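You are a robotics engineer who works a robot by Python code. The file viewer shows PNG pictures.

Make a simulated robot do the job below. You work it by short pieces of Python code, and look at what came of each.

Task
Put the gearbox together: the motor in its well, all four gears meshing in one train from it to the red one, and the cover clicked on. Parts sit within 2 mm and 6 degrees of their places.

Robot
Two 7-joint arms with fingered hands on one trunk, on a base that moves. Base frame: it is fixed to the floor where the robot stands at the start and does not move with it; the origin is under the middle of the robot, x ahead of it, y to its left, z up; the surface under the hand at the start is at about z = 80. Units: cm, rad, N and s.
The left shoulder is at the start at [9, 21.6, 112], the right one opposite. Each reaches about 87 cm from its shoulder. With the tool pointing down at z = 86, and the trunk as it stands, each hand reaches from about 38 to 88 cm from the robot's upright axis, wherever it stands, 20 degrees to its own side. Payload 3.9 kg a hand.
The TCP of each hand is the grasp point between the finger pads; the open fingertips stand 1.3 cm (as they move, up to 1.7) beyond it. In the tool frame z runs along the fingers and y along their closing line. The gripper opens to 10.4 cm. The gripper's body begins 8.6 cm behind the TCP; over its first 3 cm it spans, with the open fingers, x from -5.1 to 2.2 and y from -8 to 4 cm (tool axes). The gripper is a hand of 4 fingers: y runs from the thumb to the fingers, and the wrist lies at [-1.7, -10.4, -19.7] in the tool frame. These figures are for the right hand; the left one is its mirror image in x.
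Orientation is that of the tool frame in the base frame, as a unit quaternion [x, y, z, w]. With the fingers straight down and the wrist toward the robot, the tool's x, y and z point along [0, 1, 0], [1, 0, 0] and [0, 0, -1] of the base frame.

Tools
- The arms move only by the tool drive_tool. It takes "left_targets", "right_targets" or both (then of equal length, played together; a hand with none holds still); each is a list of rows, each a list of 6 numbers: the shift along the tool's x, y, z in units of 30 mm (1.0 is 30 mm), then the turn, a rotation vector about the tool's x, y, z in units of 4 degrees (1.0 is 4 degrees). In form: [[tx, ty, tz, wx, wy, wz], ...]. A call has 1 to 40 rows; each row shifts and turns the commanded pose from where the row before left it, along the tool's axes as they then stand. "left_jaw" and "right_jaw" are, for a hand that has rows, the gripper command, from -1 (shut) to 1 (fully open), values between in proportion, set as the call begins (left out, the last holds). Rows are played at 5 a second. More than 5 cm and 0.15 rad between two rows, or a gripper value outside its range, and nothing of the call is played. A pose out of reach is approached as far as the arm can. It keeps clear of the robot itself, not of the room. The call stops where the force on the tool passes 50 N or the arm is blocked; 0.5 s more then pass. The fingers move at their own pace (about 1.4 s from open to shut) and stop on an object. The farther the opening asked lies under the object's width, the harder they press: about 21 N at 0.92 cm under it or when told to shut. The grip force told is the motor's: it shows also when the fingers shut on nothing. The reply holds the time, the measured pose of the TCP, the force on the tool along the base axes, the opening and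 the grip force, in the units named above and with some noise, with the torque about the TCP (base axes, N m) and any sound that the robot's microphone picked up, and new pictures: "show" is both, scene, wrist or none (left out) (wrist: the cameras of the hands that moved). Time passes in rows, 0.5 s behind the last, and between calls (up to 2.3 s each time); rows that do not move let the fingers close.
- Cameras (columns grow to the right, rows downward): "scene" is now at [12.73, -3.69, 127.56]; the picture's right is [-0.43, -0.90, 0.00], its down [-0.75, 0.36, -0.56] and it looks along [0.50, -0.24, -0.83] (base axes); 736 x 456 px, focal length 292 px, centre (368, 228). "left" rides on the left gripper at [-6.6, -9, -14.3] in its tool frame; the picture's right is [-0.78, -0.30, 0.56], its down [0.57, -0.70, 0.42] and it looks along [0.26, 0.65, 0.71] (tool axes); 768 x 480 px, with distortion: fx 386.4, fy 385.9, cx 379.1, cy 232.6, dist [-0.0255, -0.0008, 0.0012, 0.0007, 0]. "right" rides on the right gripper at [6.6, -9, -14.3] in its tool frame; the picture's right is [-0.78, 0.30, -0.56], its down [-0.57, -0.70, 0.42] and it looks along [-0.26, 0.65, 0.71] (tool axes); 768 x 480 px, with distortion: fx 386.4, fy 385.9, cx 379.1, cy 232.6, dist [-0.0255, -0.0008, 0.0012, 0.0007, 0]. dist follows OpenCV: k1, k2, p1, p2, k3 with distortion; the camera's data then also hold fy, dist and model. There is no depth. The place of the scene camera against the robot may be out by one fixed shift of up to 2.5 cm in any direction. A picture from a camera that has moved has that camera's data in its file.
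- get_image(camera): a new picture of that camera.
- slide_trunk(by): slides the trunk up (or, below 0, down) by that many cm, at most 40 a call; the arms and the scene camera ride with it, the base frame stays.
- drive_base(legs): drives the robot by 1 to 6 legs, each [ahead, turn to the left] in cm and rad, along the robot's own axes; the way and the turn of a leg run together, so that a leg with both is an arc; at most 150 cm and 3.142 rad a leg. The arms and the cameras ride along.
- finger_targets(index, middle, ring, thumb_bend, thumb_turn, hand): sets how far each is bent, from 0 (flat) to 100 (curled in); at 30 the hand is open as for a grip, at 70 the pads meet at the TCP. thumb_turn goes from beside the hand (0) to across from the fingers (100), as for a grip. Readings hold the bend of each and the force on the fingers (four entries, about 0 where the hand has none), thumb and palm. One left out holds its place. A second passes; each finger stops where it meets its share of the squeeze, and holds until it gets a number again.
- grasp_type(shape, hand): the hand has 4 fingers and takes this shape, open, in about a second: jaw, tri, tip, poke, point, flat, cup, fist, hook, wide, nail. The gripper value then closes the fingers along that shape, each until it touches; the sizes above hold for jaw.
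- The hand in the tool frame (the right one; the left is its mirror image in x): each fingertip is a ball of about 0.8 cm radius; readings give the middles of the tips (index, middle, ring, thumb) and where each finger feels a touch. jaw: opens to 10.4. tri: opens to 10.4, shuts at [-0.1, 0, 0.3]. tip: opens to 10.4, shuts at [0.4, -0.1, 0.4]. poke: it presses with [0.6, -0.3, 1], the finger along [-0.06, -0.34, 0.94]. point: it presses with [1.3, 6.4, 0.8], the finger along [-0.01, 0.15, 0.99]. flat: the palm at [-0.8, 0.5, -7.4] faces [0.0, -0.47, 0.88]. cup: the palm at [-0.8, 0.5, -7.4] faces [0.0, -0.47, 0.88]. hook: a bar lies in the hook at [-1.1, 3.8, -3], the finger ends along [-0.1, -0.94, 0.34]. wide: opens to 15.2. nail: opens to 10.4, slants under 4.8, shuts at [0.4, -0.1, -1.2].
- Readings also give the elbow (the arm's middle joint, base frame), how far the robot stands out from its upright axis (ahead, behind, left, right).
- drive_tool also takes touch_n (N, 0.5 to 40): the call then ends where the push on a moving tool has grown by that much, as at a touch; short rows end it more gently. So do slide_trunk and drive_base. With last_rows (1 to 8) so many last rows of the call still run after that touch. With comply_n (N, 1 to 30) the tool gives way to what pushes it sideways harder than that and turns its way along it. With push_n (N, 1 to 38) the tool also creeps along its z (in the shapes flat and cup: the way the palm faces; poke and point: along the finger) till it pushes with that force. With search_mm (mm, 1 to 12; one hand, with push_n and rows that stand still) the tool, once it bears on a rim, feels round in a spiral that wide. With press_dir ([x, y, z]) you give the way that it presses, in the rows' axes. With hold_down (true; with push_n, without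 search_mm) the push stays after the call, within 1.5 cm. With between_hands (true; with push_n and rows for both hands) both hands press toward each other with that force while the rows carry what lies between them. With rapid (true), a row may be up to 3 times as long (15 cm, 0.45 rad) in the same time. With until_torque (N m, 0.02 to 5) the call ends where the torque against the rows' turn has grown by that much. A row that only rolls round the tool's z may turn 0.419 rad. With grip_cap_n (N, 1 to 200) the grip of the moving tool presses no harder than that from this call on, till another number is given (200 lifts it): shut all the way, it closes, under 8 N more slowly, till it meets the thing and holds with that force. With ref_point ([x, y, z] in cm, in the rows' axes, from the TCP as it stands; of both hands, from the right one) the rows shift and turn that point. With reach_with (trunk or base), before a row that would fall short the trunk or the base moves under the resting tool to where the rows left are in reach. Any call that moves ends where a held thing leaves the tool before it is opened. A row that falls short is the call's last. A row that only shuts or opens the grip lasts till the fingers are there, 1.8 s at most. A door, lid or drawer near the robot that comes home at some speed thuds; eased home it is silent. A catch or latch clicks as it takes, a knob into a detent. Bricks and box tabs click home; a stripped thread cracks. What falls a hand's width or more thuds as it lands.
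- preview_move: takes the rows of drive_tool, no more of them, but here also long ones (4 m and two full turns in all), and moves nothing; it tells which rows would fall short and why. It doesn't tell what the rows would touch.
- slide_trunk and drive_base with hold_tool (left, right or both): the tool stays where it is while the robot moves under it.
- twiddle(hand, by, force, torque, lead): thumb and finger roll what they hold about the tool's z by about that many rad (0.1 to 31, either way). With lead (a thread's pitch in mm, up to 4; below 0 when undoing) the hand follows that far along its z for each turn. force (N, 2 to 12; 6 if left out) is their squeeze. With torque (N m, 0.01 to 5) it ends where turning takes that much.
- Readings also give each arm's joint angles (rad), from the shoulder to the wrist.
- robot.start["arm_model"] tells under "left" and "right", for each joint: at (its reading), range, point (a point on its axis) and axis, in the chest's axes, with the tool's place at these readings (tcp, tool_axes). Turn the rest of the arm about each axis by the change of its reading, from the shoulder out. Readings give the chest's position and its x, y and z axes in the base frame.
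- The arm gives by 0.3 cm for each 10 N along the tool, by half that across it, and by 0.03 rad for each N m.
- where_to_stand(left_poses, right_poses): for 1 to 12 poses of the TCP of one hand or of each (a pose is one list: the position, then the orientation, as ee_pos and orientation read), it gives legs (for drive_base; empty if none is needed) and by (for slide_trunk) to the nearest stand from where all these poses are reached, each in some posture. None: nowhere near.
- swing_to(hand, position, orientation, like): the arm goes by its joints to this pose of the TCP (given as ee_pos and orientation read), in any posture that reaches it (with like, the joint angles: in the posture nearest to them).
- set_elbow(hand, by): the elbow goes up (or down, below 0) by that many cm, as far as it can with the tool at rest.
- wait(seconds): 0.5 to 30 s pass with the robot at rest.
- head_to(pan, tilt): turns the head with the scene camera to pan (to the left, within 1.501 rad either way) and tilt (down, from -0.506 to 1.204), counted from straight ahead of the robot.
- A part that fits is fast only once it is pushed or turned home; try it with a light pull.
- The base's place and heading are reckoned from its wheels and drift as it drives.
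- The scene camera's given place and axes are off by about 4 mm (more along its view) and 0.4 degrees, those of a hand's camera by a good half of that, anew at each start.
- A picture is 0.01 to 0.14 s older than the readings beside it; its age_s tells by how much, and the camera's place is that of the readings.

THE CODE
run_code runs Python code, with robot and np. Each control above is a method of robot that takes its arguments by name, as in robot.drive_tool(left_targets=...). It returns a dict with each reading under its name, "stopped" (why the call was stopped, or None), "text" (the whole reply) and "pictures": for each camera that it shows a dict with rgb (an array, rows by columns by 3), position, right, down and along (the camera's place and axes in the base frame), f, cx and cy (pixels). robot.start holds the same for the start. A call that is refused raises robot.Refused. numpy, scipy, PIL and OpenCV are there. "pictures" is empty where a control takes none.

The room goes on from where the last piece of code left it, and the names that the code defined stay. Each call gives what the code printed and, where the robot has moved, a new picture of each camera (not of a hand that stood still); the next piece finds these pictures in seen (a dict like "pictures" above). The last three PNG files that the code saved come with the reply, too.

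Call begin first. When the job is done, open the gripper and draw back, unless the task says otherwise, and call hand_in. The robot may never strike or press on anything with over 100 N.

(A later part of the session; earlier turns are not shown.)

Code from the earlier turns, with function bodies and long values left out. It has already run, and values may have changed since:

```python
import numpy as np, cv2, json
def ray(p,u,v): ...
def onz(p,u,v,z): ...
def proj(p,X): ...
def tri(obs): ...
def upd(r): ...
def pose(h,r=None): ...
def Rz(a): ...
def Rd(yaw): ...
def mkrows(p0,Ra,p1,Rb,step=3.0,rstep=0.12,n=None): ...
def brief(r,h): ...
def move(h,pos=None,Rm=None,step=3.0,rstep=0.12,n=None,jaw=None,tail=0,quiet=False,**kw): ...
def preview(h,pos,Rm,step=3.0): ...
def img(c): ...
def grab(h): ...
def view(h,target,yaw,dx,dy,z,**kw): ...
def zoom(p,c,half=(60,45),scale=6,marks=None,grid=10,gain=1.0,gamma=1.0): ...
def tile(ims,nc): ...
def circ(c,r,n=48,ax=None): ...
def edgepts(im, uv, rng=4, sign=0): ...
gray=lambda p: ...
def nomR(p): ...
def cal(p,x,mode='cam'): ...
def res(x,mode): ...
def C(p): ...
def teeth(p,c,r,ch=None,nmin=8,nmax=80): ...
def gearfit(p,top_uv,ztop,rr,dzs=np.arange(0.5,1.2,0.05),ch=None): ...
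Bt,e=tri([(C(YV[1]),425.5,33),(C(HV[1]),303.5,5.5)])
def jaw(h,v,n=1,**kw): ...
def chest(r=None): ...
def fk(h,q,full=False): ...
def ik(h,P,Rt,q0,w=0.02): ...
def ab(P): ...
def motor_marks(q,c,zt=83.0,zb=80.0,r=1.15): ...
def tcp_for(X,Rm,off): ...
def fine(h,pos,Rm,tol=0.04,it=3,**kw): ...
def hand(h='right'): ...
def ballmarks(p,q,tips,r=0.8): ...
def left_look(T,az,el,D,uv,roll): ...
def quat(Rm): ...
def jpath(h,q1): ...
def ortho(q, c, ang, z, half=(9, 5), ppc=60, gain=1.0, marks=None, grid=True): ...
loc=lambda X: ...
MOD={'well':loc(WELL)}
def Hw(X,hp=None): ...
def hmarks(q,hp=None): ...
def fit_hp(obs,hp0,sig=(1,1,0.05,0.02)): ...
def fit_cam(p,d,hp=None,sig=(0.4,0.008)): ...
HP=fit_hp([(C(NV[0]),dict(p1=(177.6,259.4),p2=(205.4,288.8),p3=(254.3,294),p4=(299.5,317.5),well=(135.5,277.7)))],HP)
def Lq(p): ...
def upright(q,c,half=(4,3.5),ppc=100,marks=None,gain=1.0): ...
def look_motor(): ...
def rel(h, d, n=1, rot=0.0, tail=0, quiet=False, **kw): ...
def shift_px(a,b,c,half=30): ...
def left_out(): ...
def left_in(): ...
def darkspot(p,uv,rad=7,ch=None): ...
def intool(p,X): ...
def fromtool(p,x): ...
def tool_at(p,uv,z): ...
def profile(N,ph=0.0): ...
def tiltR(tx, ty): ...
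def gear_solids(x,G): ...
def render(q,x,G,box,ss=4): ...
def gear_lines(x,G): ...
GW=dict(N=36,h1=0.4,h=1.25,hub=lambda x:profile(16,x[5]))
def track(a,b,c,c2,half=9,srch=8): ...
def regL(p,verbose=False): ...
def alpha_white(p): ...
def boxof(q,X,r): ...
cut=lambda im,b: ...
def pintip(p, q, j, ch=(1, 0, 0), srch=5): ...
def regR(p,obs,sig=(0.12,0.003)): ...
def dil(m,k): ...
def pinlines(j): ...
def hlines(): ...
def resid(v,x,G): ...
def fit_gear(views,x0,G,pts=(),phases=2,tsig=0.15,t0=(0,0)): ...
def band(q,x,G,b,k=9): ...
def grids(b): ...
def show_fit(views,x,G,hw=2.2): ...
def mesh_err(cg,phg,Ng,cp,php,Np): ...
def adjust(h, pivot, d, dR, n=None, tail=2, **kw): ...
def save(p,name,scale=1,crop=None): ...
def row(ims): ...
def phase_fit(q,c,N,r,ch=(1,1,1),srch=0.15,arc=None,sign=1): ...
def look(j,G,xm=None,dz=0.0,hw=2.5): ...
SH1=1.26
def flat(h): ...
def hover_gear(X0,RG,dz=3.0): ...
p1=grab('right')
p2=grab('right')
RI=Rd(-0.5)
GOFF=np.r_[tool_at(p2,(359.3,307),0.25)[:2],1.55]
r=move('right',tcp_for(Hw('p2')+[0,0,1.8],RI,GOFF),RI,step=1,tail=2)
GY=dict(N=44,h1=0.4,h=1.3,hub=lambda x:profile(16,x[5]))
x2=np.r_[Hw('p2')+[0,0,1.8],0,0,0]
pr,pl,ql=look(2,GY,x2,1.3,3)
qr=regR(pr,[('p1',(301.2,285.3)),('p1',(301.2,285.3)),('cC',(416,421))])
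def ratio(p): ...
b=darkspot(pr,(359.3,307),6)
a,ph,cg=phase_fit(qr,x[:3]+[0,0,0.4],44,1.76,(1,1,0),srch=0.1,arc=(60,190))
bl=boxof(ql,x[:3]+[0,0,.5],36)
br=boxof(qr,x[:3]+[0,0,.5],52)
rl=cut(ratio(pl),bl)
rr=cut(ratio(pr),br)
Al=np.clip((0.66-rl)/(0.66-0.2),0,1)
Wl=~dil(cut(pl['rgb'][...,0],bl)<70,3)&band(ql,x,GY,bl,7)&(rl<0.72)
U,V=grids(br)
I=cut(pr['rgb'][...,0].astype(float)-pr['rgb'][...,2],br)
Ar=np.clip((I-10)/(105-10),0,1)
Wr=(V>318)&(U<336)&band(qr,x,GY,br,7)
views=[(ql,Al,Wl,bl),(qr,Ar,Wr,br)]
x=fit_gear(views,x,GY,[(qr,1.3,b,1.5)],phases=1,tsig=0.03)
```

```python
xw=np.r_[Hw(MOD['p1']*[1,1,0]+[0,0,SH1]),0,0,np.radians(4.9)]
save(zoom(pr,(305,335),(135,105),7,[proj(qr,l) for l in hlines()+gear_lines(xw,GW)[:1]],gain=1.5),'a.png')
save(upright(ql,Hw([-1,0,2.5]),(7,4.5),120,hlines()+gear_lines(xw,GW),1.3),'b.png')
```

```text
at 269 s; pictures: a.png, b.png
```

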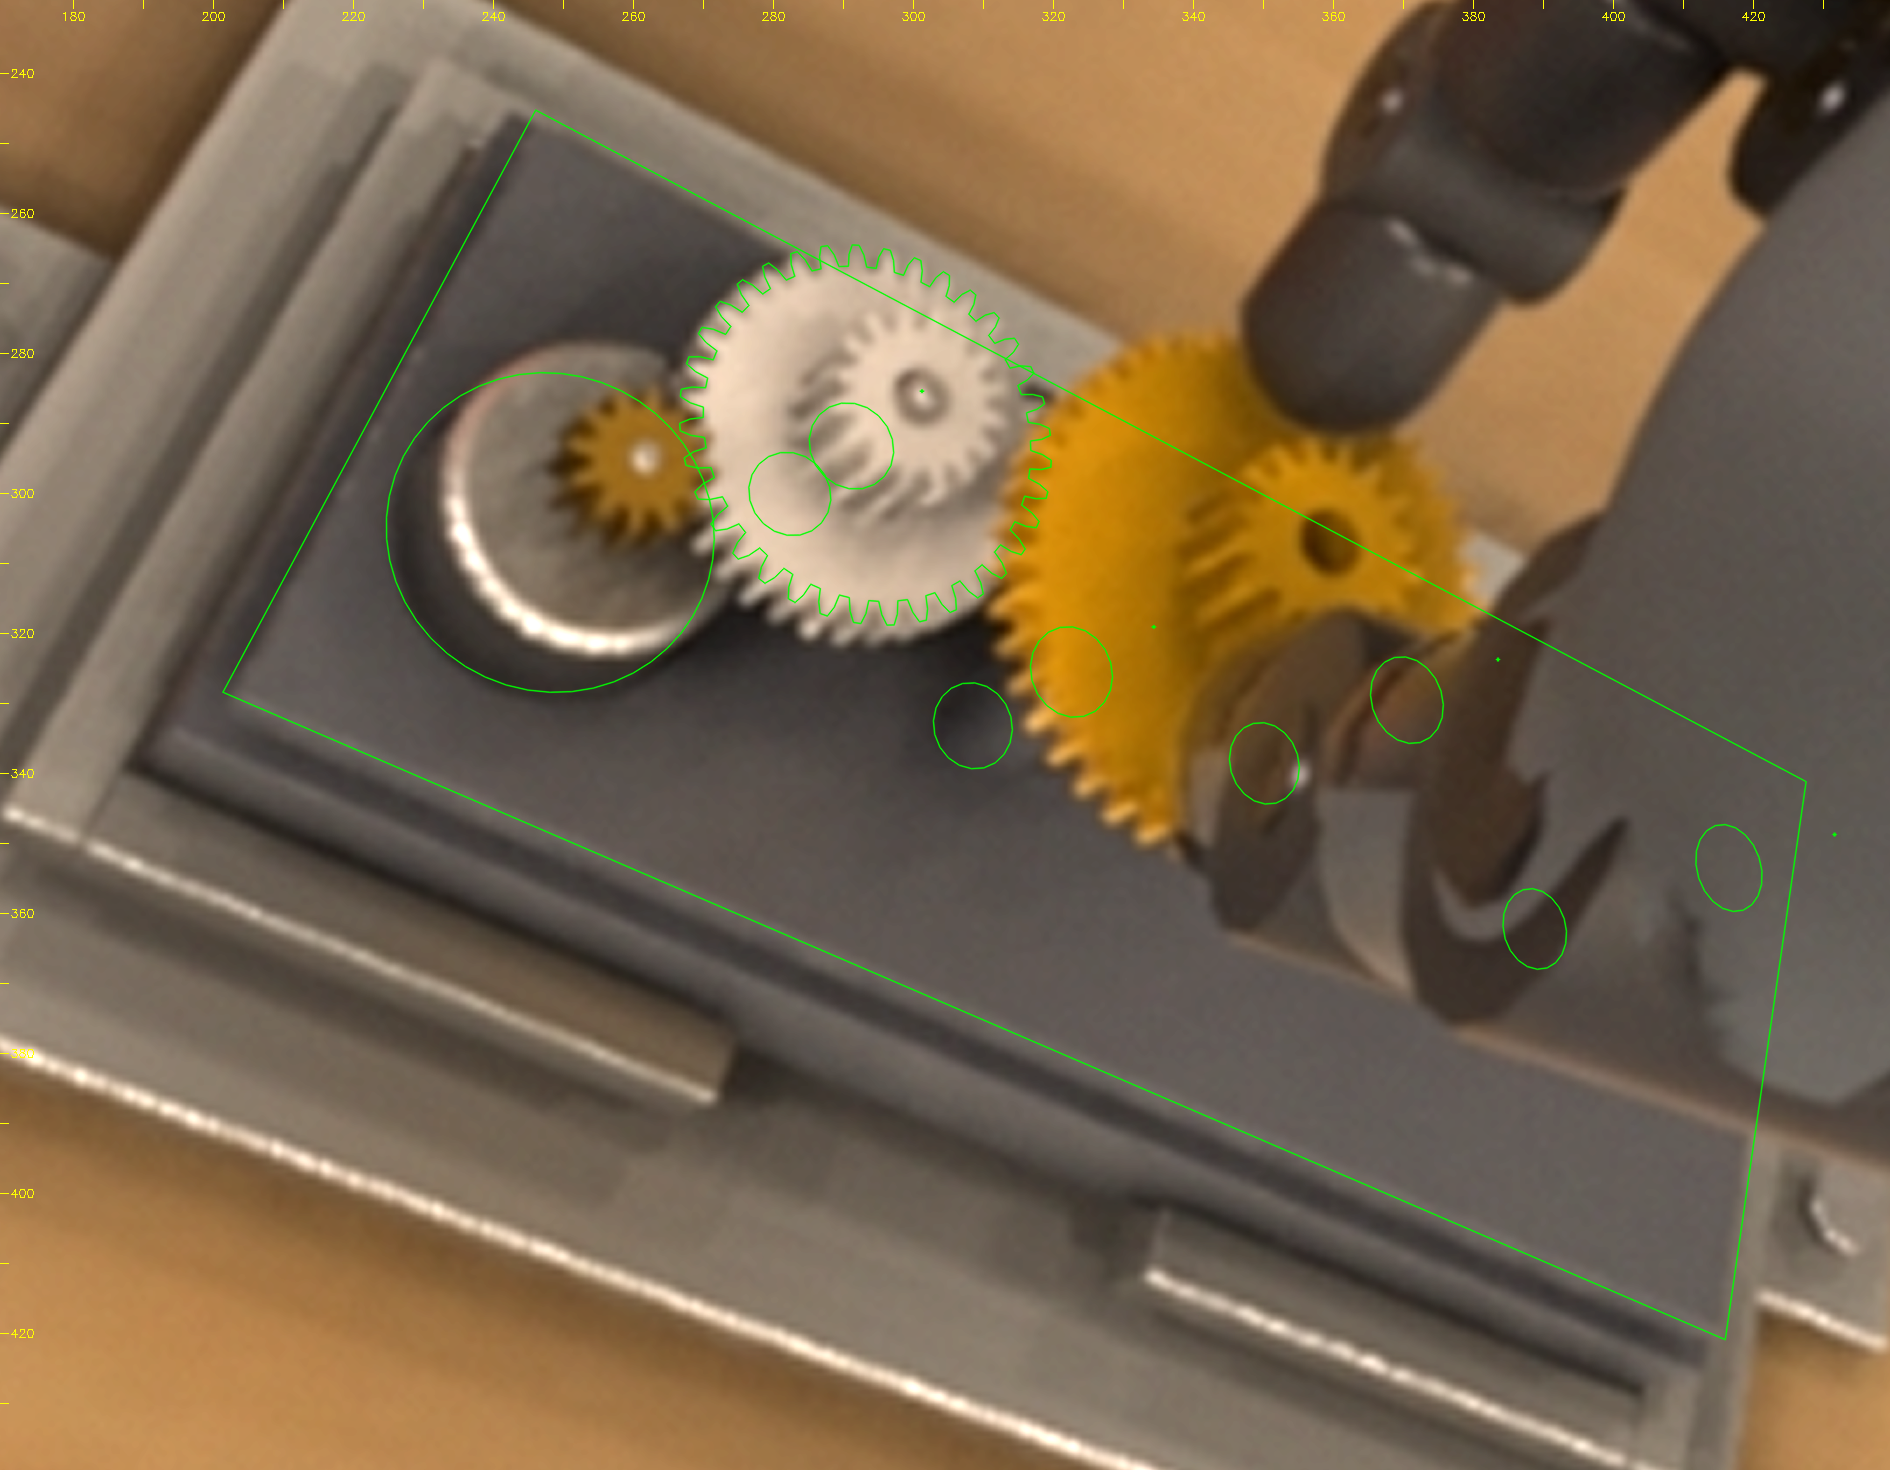

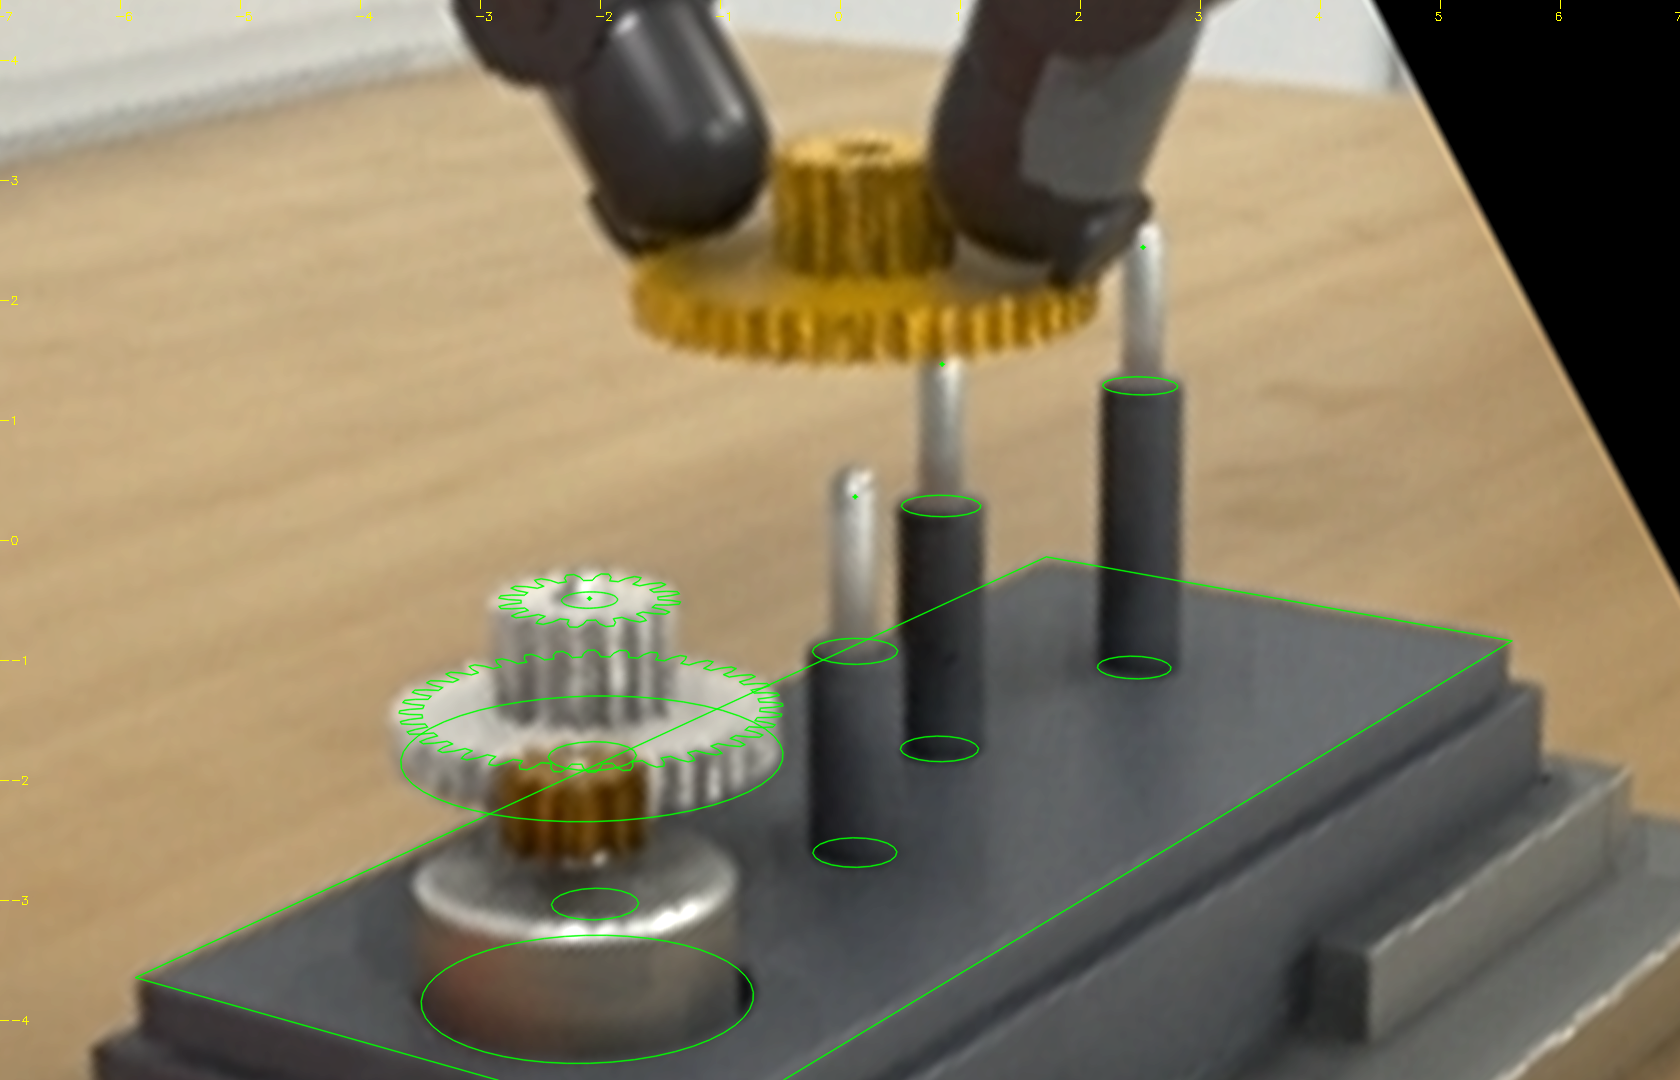

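```python
a_=zoom(pr,(345,312),(42,42),10,[proj(qr,l) for l in gear_lines(np.r_[26.04,-55.31,87.85,0,0,np.radians(-3.3)],GY)],gain=1.5)
save(a_,'b.png')
e=mesh_err(Hw('p2'),-3.3,44,Hw('p1'),-11.1,16);print(e)
xg=np.array([26.21,-55.33,87.85]);tgt=Hw('p2')+[0,0,0.55]
r=adjust('right',xg,tgt-xg,Rz(np.radians(-e)),touch_n=2)
x2=np.r_[tgt,0,0,np.radians(-3.3-e)]
pr,pl,ql=look(2,GY,x2,0.3,2.5)
```

```text
-1.5240120249339062
t=270.2 right pos=[ 26.39 -56.48  88.49] yaw=-0.471 z=[-0.003  0.001 -1.   ] F=[0.2, 0.2, -0.4] w=1.52 g=5.0 stop=None
    ["right joints allow a turn about the tool's z of: [2.269, -3.491]"]
regL n 7 rms 0.1
at 270 s; pictures: scene, right, b.png, a.png
```

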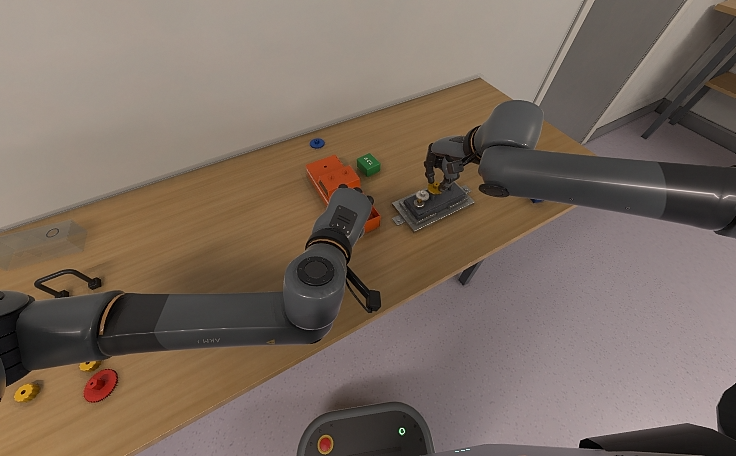

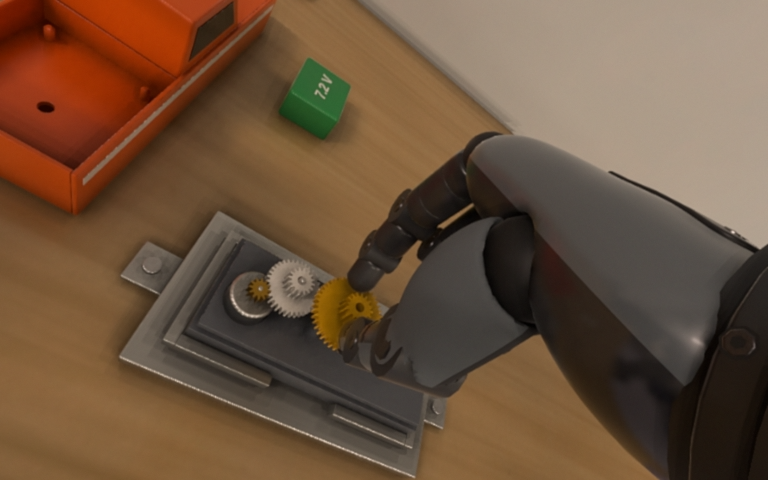

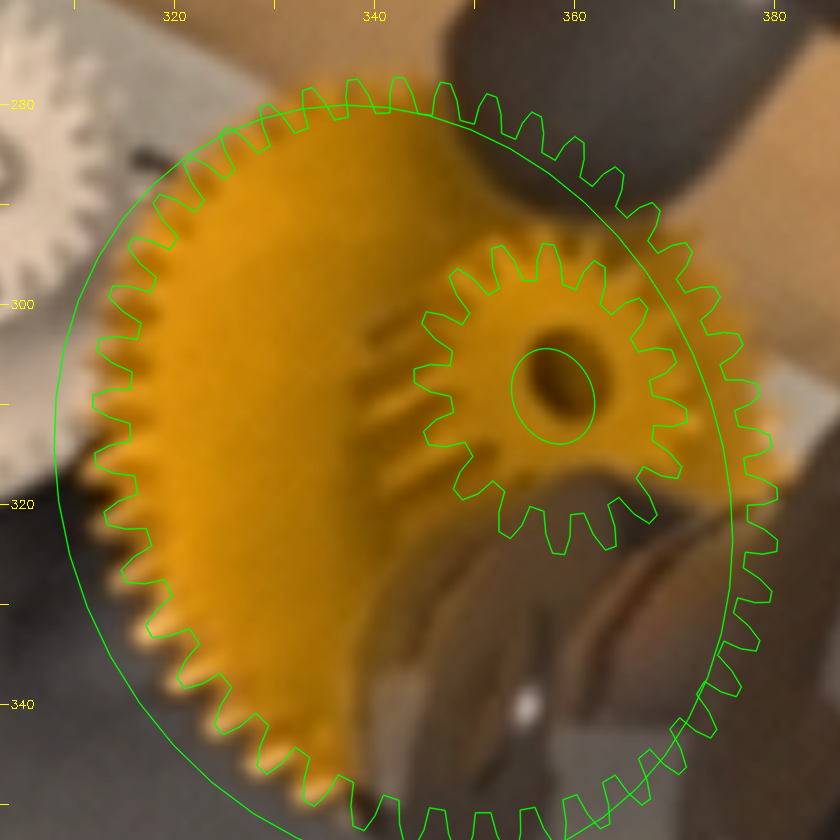

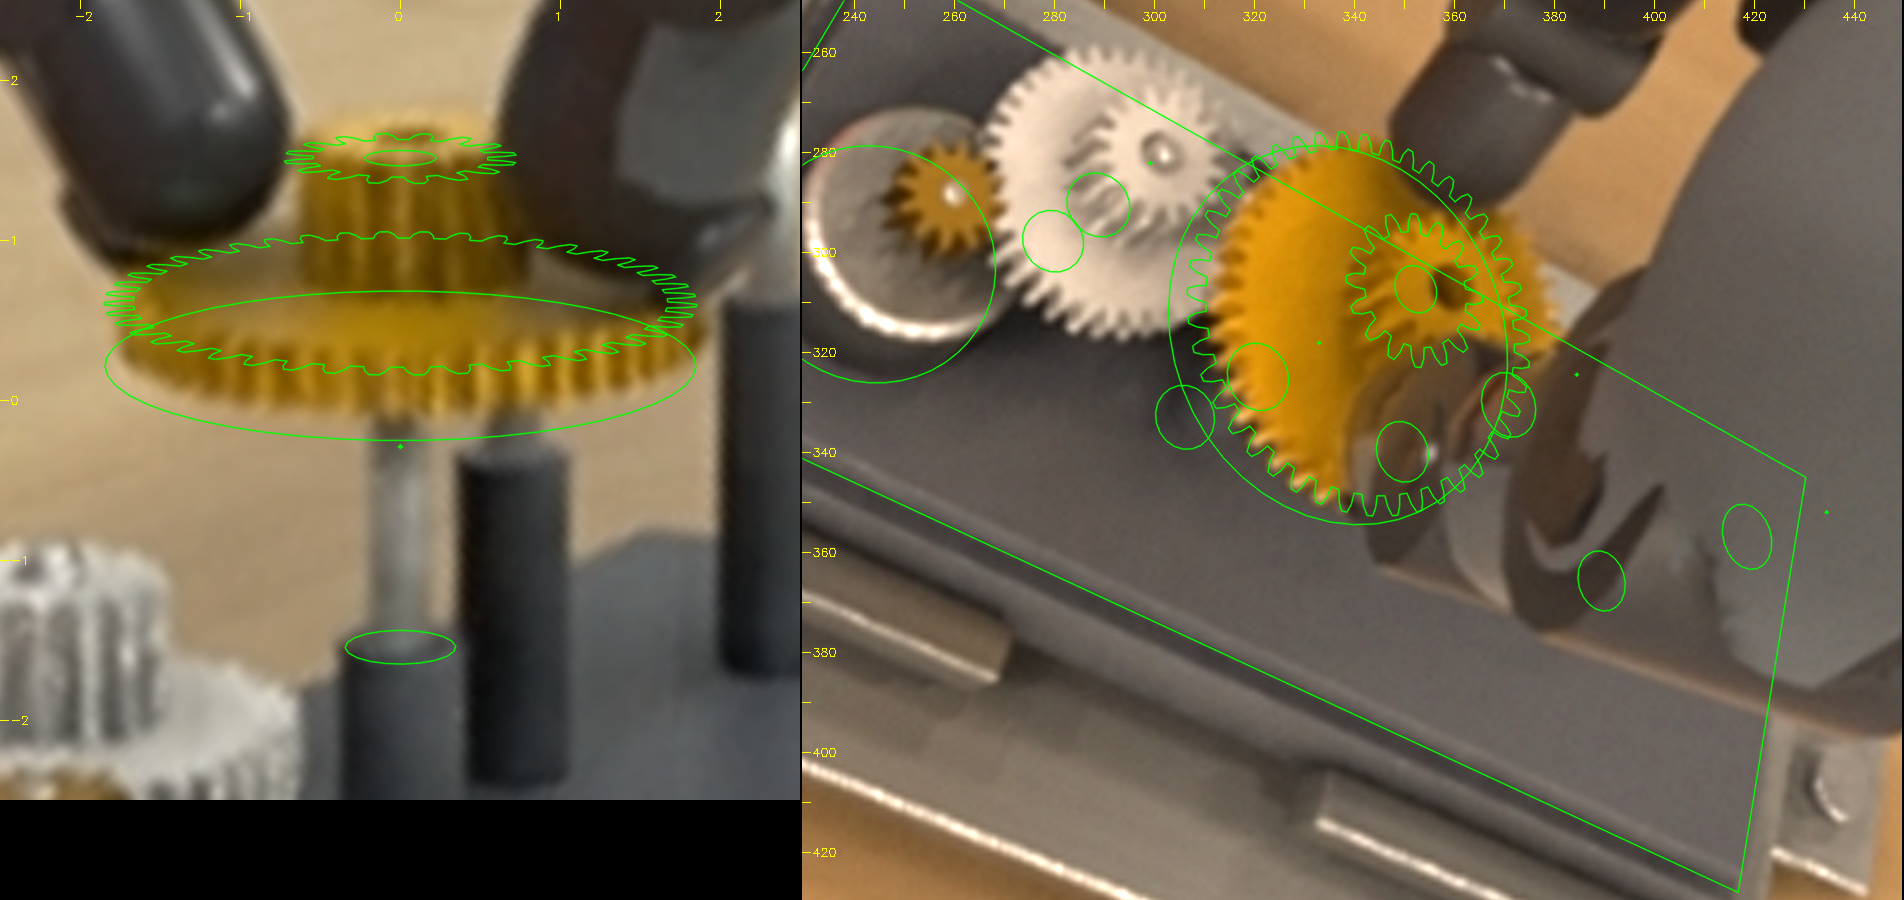

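```python
def upix(q,c,lat,up):
    c=np.array(c,float);d=c-q['position'];d/=np.linalg.norm(d)
    eu=np.cross(d,[0,0,1.]);eu/=np.linalg.norm(eu);ev=np.cross(eu,d);return proj(q,c+eu*lat+ev*up)
MOD['p1c']=MOD['p1']+Rz(HP[3]).T@np.array([0.035,0,0])
qr=regR(pr,[('p1c',(301.3,280.2))])
X,e_=tri([(qr,359.3,307.2),(ql,*upix(ql,Hw('p2')+[0,0,0.3],0.085,1.64))]);print(X-[0,0,1.3]-Hw('p2'),e_)
xs=np.r_[X-[0,0,1.3],0,0,0]
ims=[]
for ph in(0,4.09):
    xs[5]=np.radians(ph);ims.append(zoom(pr,(345,312),(42,42),10,[proj(qr,l) for l in gear_lines(xs,GY)],gain=1.5))
save(row(ims),'a.png')
for r_ in (1.72,1.76,1.8): print(phase_fit(qr,X-[0,0,0.9],44,r_,(1,1,0),srch=0.0,arc=(60,130)),phase_fit(qr,X-[0,0,0.9],44,r_,(1,1,0),srch=0.0,arc=(130,190)))
```

```text
regR rms 0.03 shift [-0.045  0.067 -0.051] [-0.001 -0.001 -0.   ]
[-0.054 -0.205  0.632] [0.00848651339247832, 0.008486513392475933]
(np.float64(17.94262177892733), np.float64(-0.21754030080634743), array([ 26.308, -55.88 ,  87.33 ])) (np.float64(4.1955161800676715), np.float64(1.844008198621778), array([ 26.308, -55.88 ,  87.33 ]))
(np.float64(18.375738719195766), np.float64(-0.16055778843350413), array([ 26.308, -55.88 ,  87.33 ])) (np.float64(6.9154120970553485), np.float64(1.443852093601693), array([ 26.308, -55.88 ,  87.33 ]))
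(np.float64(19.11701403266414), np.float64(0.0884921559210903), array([ 26.308, -55.88 ,  87.33 ])) (np.float64(9.526669700655503), np.float64(0.675549515437723), array([ 26.308, -55.88 ,  87.33 ]))
at 270 s; pictures: a.png
```

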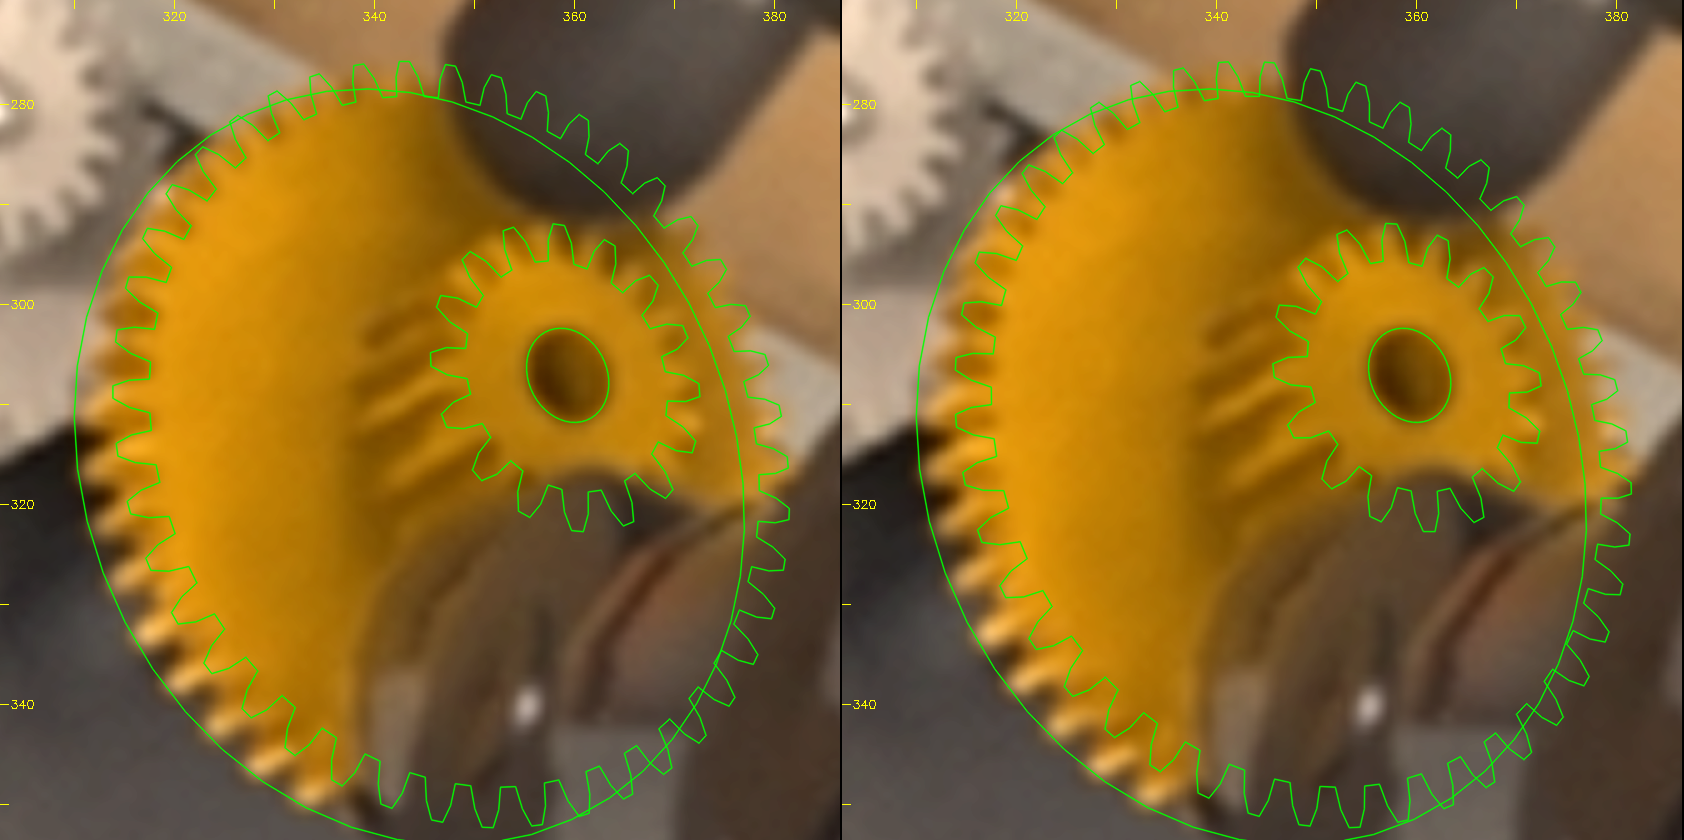

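```python
e=mesh_err(Hw('p2'),0.0,44,Hw('p1c'),-11.1,16);print(e)
xg=X-[0,0,1.3];tgt=Hw('p2')+[0,0,0.42]
r=adjust('right',xg,tgt-xg,Rz(np.radians(-e)),touch_n=2)
x2=np.r_[tgt,0,0,np.radians(-e)]
pr,pl,ql=look(2,GY,x2,0.3,2.5)
```

```text
2.509736525402957
t=271.3 right pos=[ 26.43 -56.18  88.39] yaw=-0.515 z=[-0.004  0.002 -1.   ] F=[-0.1, 0.0, 0.2] w=1.52 g=5.2 stop=None
    ["right joints allow a turn about the tool's z of: [2.269, -3.491]"]
regL n 7 rms 0.09
at 271 s; pictures: scene, a.png
```

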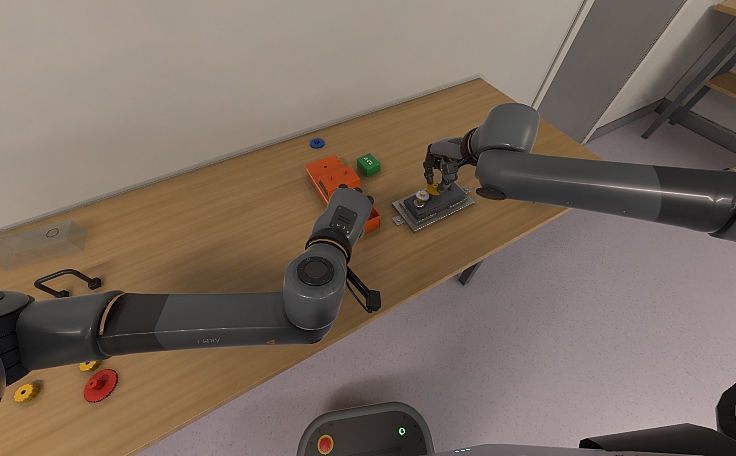

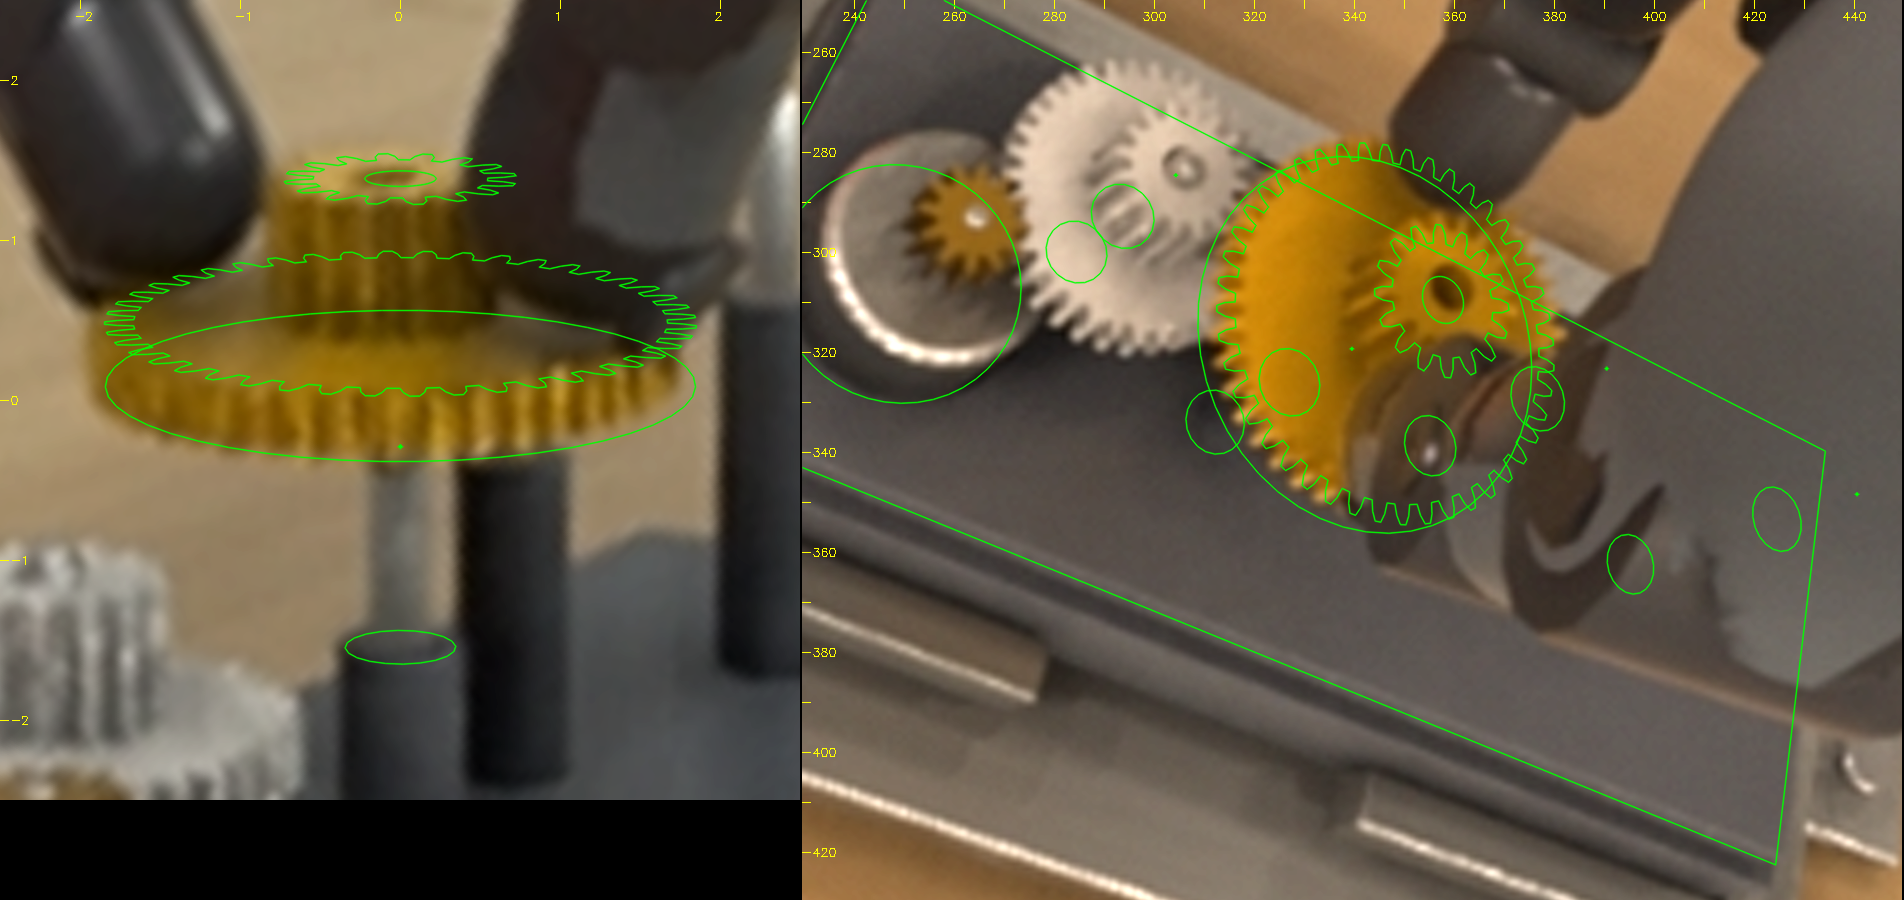

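```python
qr=regR(pr,[('p1c',(305.7,283.0))])
X,e_=tri([(qr,359.3,307.2),(ql,*upix(ql,Hw('p2')+[0,0,0.3],-0.11,1.41))]);d=X-[0,0,1.3]-Hw('p2');print(d,e_)
r=rel('right',[-d[0],-d[1],-0.1],touch_n=2)
r=rel('right',[0,0,-0.8],n=8,touch_n=2,tail=2);hand()
x2[2]-=0.9
pr,pl,ql=look(2,GY,x2,-0.3,2.5)
```

```text
regR rms 0.02 shift [-0.029  0.048 -0.035] [-0.    -0.001  0.   ]
[ 0.086 -0.004  0.433] [0.026155435898941586, 0.02615543589894186]
t=271.8 right pos=[ 26.44 -56.33  88.29] yaw=-0.515 z=[-0.004  0.002 -1.   ] F=[0.1, -0.2, -0.3] w=1.52 g=5.6 stop=None
    ["right joints allow a turn about the tool's z of: [2.269, -3.491]"]
t=274.0 right pos=[ 26.35 -56.24  87.63] yaw=-0.515 z=[-0.004  0.002 -1.   ] F=[0.7, 0.0, -0.3] w=1.49 g=5.3 stop=None
    ["right joints allow a turn about the tool's z of: [2.269, -3.491]"]
  tips [[0.8, 1.43, 0.45], [-1.06, -0.34, -5.63], [-2.96, -0.5, -6.37], [-0.08, -1.63, 0.16]] ff [3.5, 0.0, 0.1, 0.0, 3.4, 0.1] w 1.49 g 5.3 [('right_touch', [[0.34, 1.53, 1.29], None, None, [-0.19, -1.77, 1.18]])]
regL n 7 rms 0.11
at 274 s; pictures: scene, right, a.png
```

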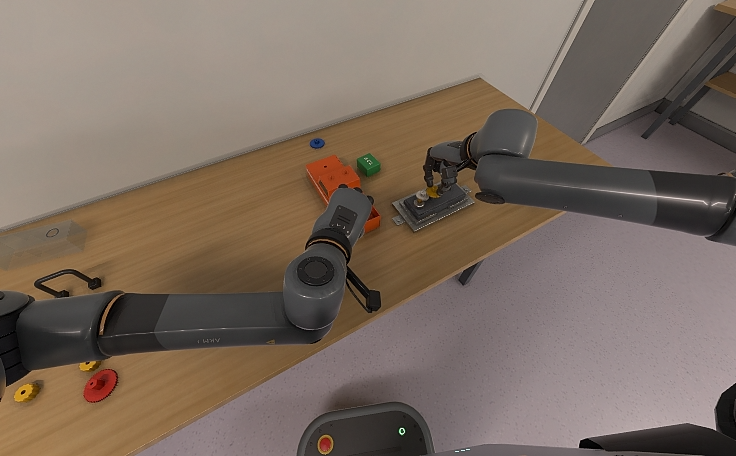

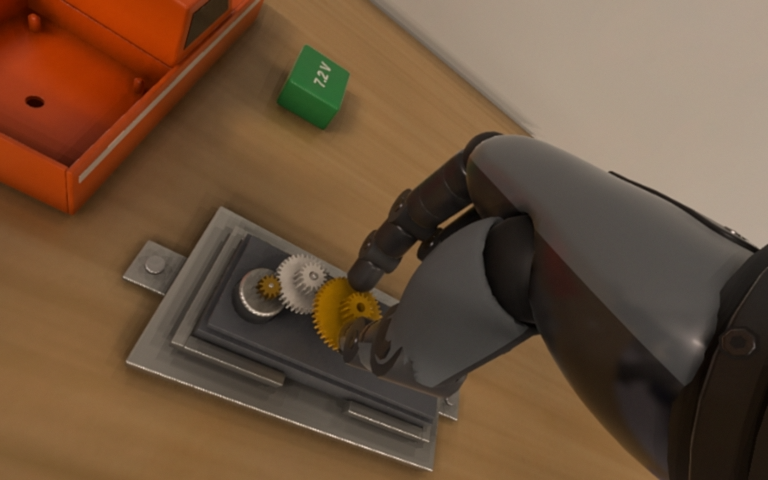

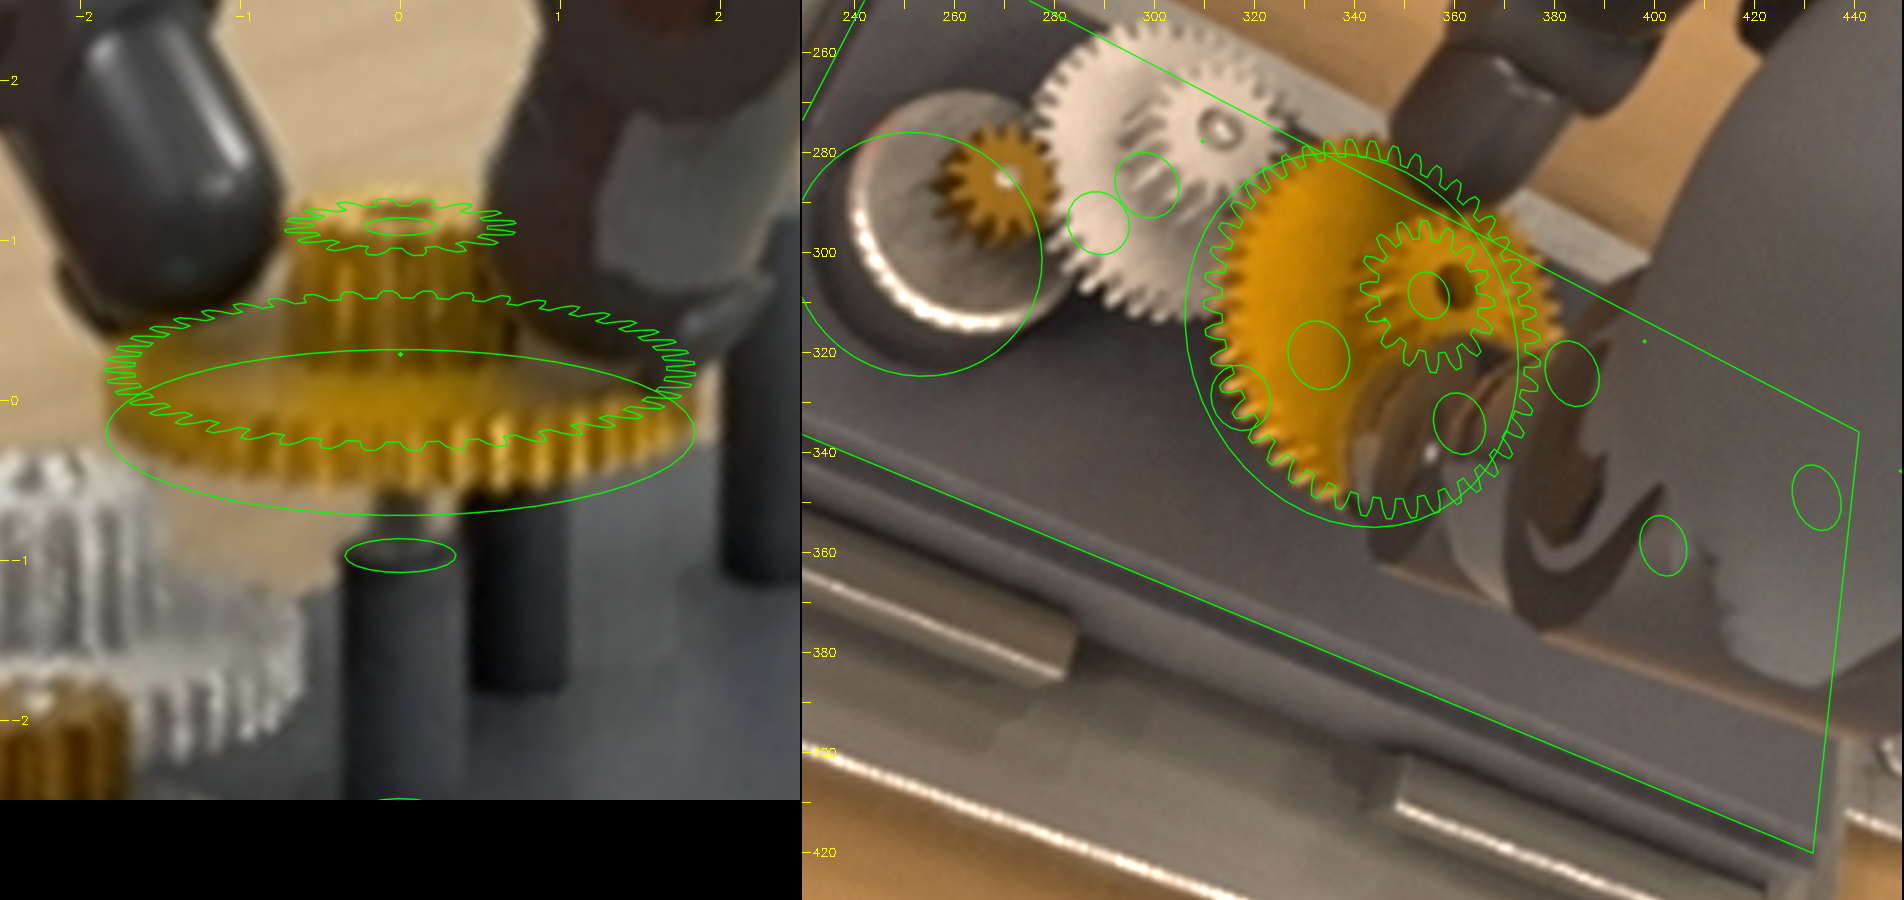

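```python
r=rel('right',[0,0,-1.1],n=11,touch_n=2,tail=2);hand()
seat=lambda j:Hw(MOD['p%d'%j]*[1,1,0]+[0,0,SH1+0.5*(j-1)])
x2[:3]=seat(2)
pr,pl,ql=look(2,GY,x2,-0.8,2.8)
```

```text
t=276.8 right pos=[ 26.44 -56.23  86.56] yaw=-0.515 z=[-0.004  0.002 -1.   ] F=[0.4, 0.4, 0.7] w=1.49 g=5.1 stop=stopped in row 12 (right hand): the force on the tool changed by as much as was asked; the commanded pose now lies on the row's line, as far along as the tool got
    ["right joints allow a turn about the tool's z of: [2.269, -3.491]", "stopped in row 12 (right hand): the force on the tool changed by as much as was asked; the commanded pose now lies on the row's line, as far along as the tool got"]
  tips [[0.8, 1.43, 0.45], [-1.06, -0.34, -5.63], [-2.96, -0.5, -6.37], [-0.08, -1.63, 0.16]] ff [4.5, 0.0, 0.1, 0.1, 4.0, 0.0] w 1.49 g 5.1 [('right_touch', [[0.37, 1.49, 1.23], None, None, [0.04, -1.8, 1.16]])]
regL n 7 rms 0.12
at 277 s; pictures: scene, right, a.png
```

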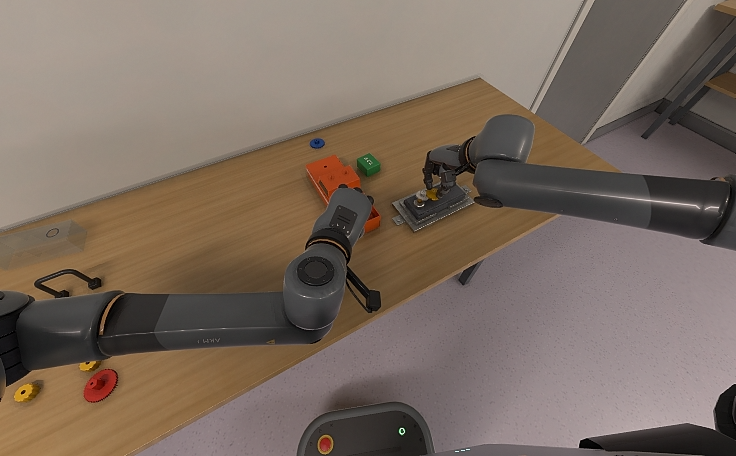

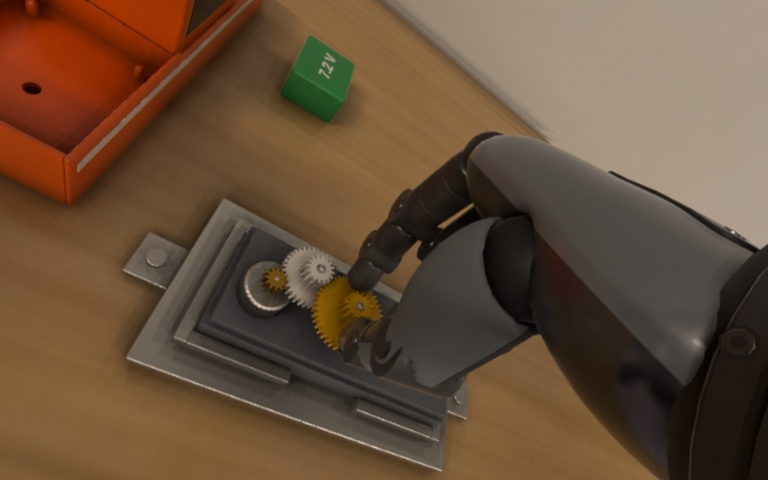

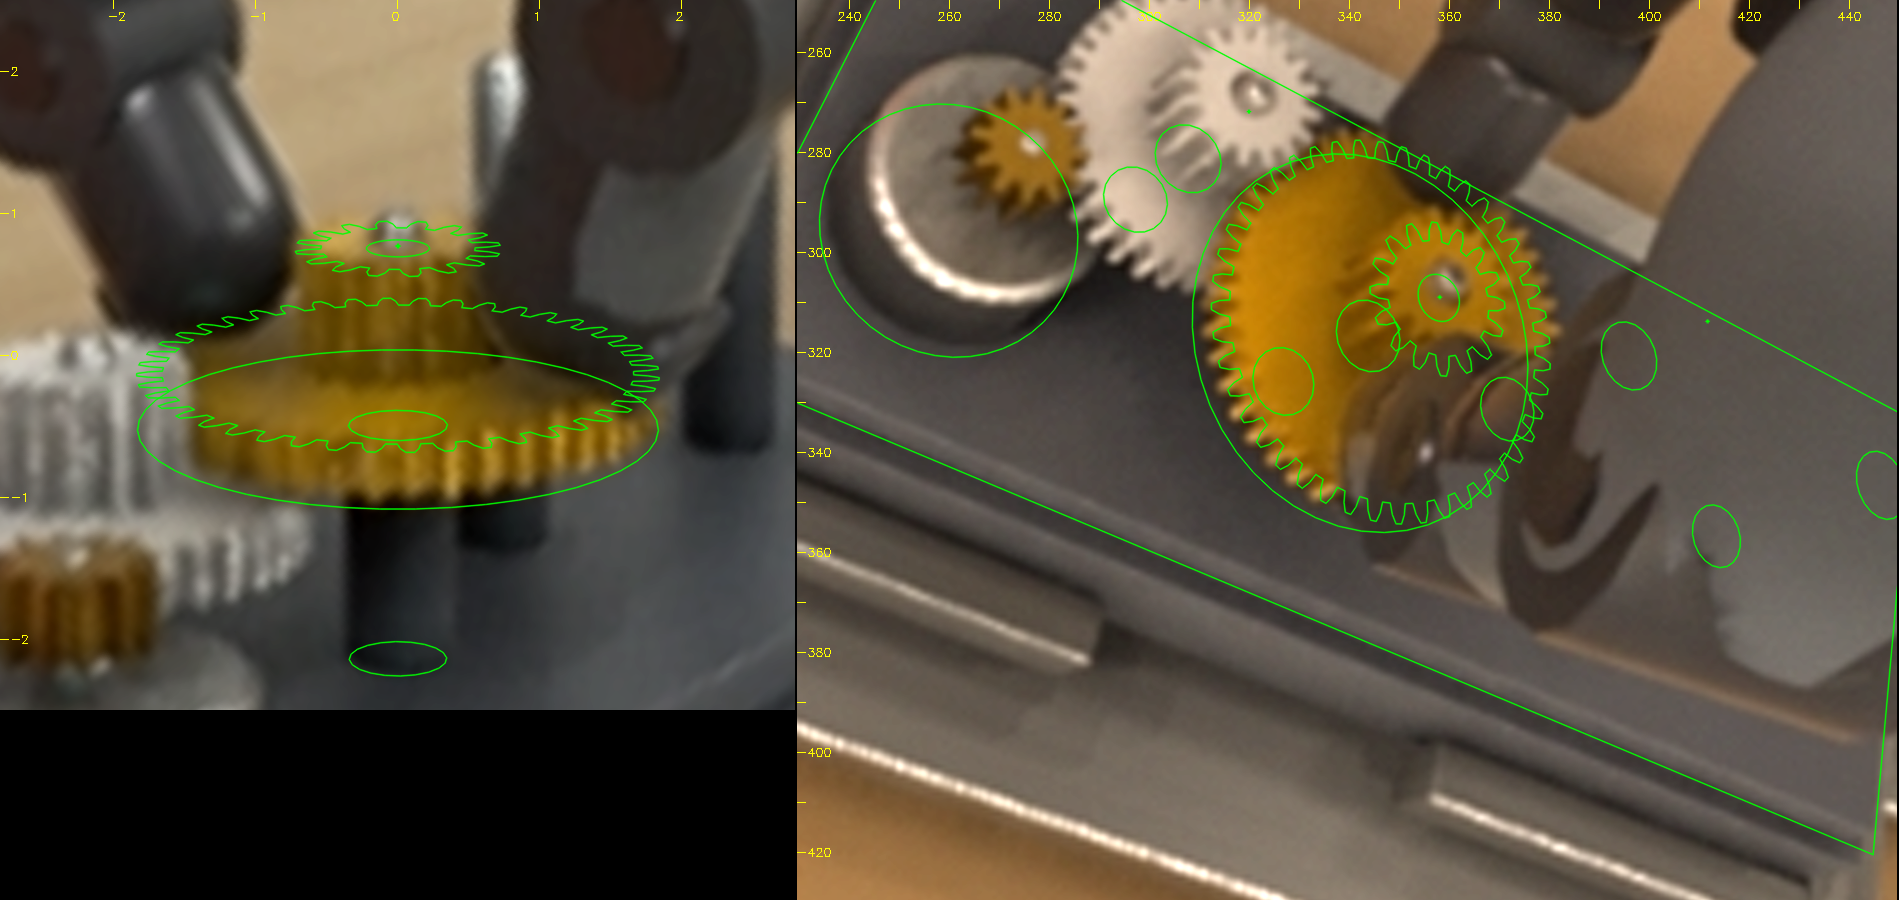

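```python
r=jaw('right',-0.55,2);brief(r,'right');hand()
r=rel('right',[0,0,5],n=6,tail=2)
pr,pl,ql=look(2,GY,x2,-0.8,2.8)
print(proj(C(pr),Bt),Bt)
```

```text
t=278.0 right pos=[ 26.44 -56.25  86.53] yaw=-0.515 z=[-0.004  0.002 -1.   ] F=[-0.3, 0.2, -1.8] w=2.58 g=0.0 stop=None
    ["right joints allow a turn about the tool's z of: [2.269, -3.491]"]
  tips [[0.86, 1.9, 0.35], [-1.09, -0.28, -4.56], [-2.99, -0.67, -5.47], [0.02, -2.07, 0.34]] ff [0.1, 0.1, 0.0, 0.0, 0.0, 0.0] w 2.58 g 0.0 []
t=279.7 right pos=[ 26.43 -56.27  91.57] yaw=-0.512 z=[-0.004  0.002 -1.   ] F=[0.4, -1.0, -0.1] w=2.51 g=0.1 stop=None
    ["right joints allow a turn about the tool's z of: [2.269, -3.491]"]
regL n 8 rms 0.13 
[273.752 -14.256] [ 65.1   -55.22   81.277]
at 280 s; pictures: scene, right, a.png
```

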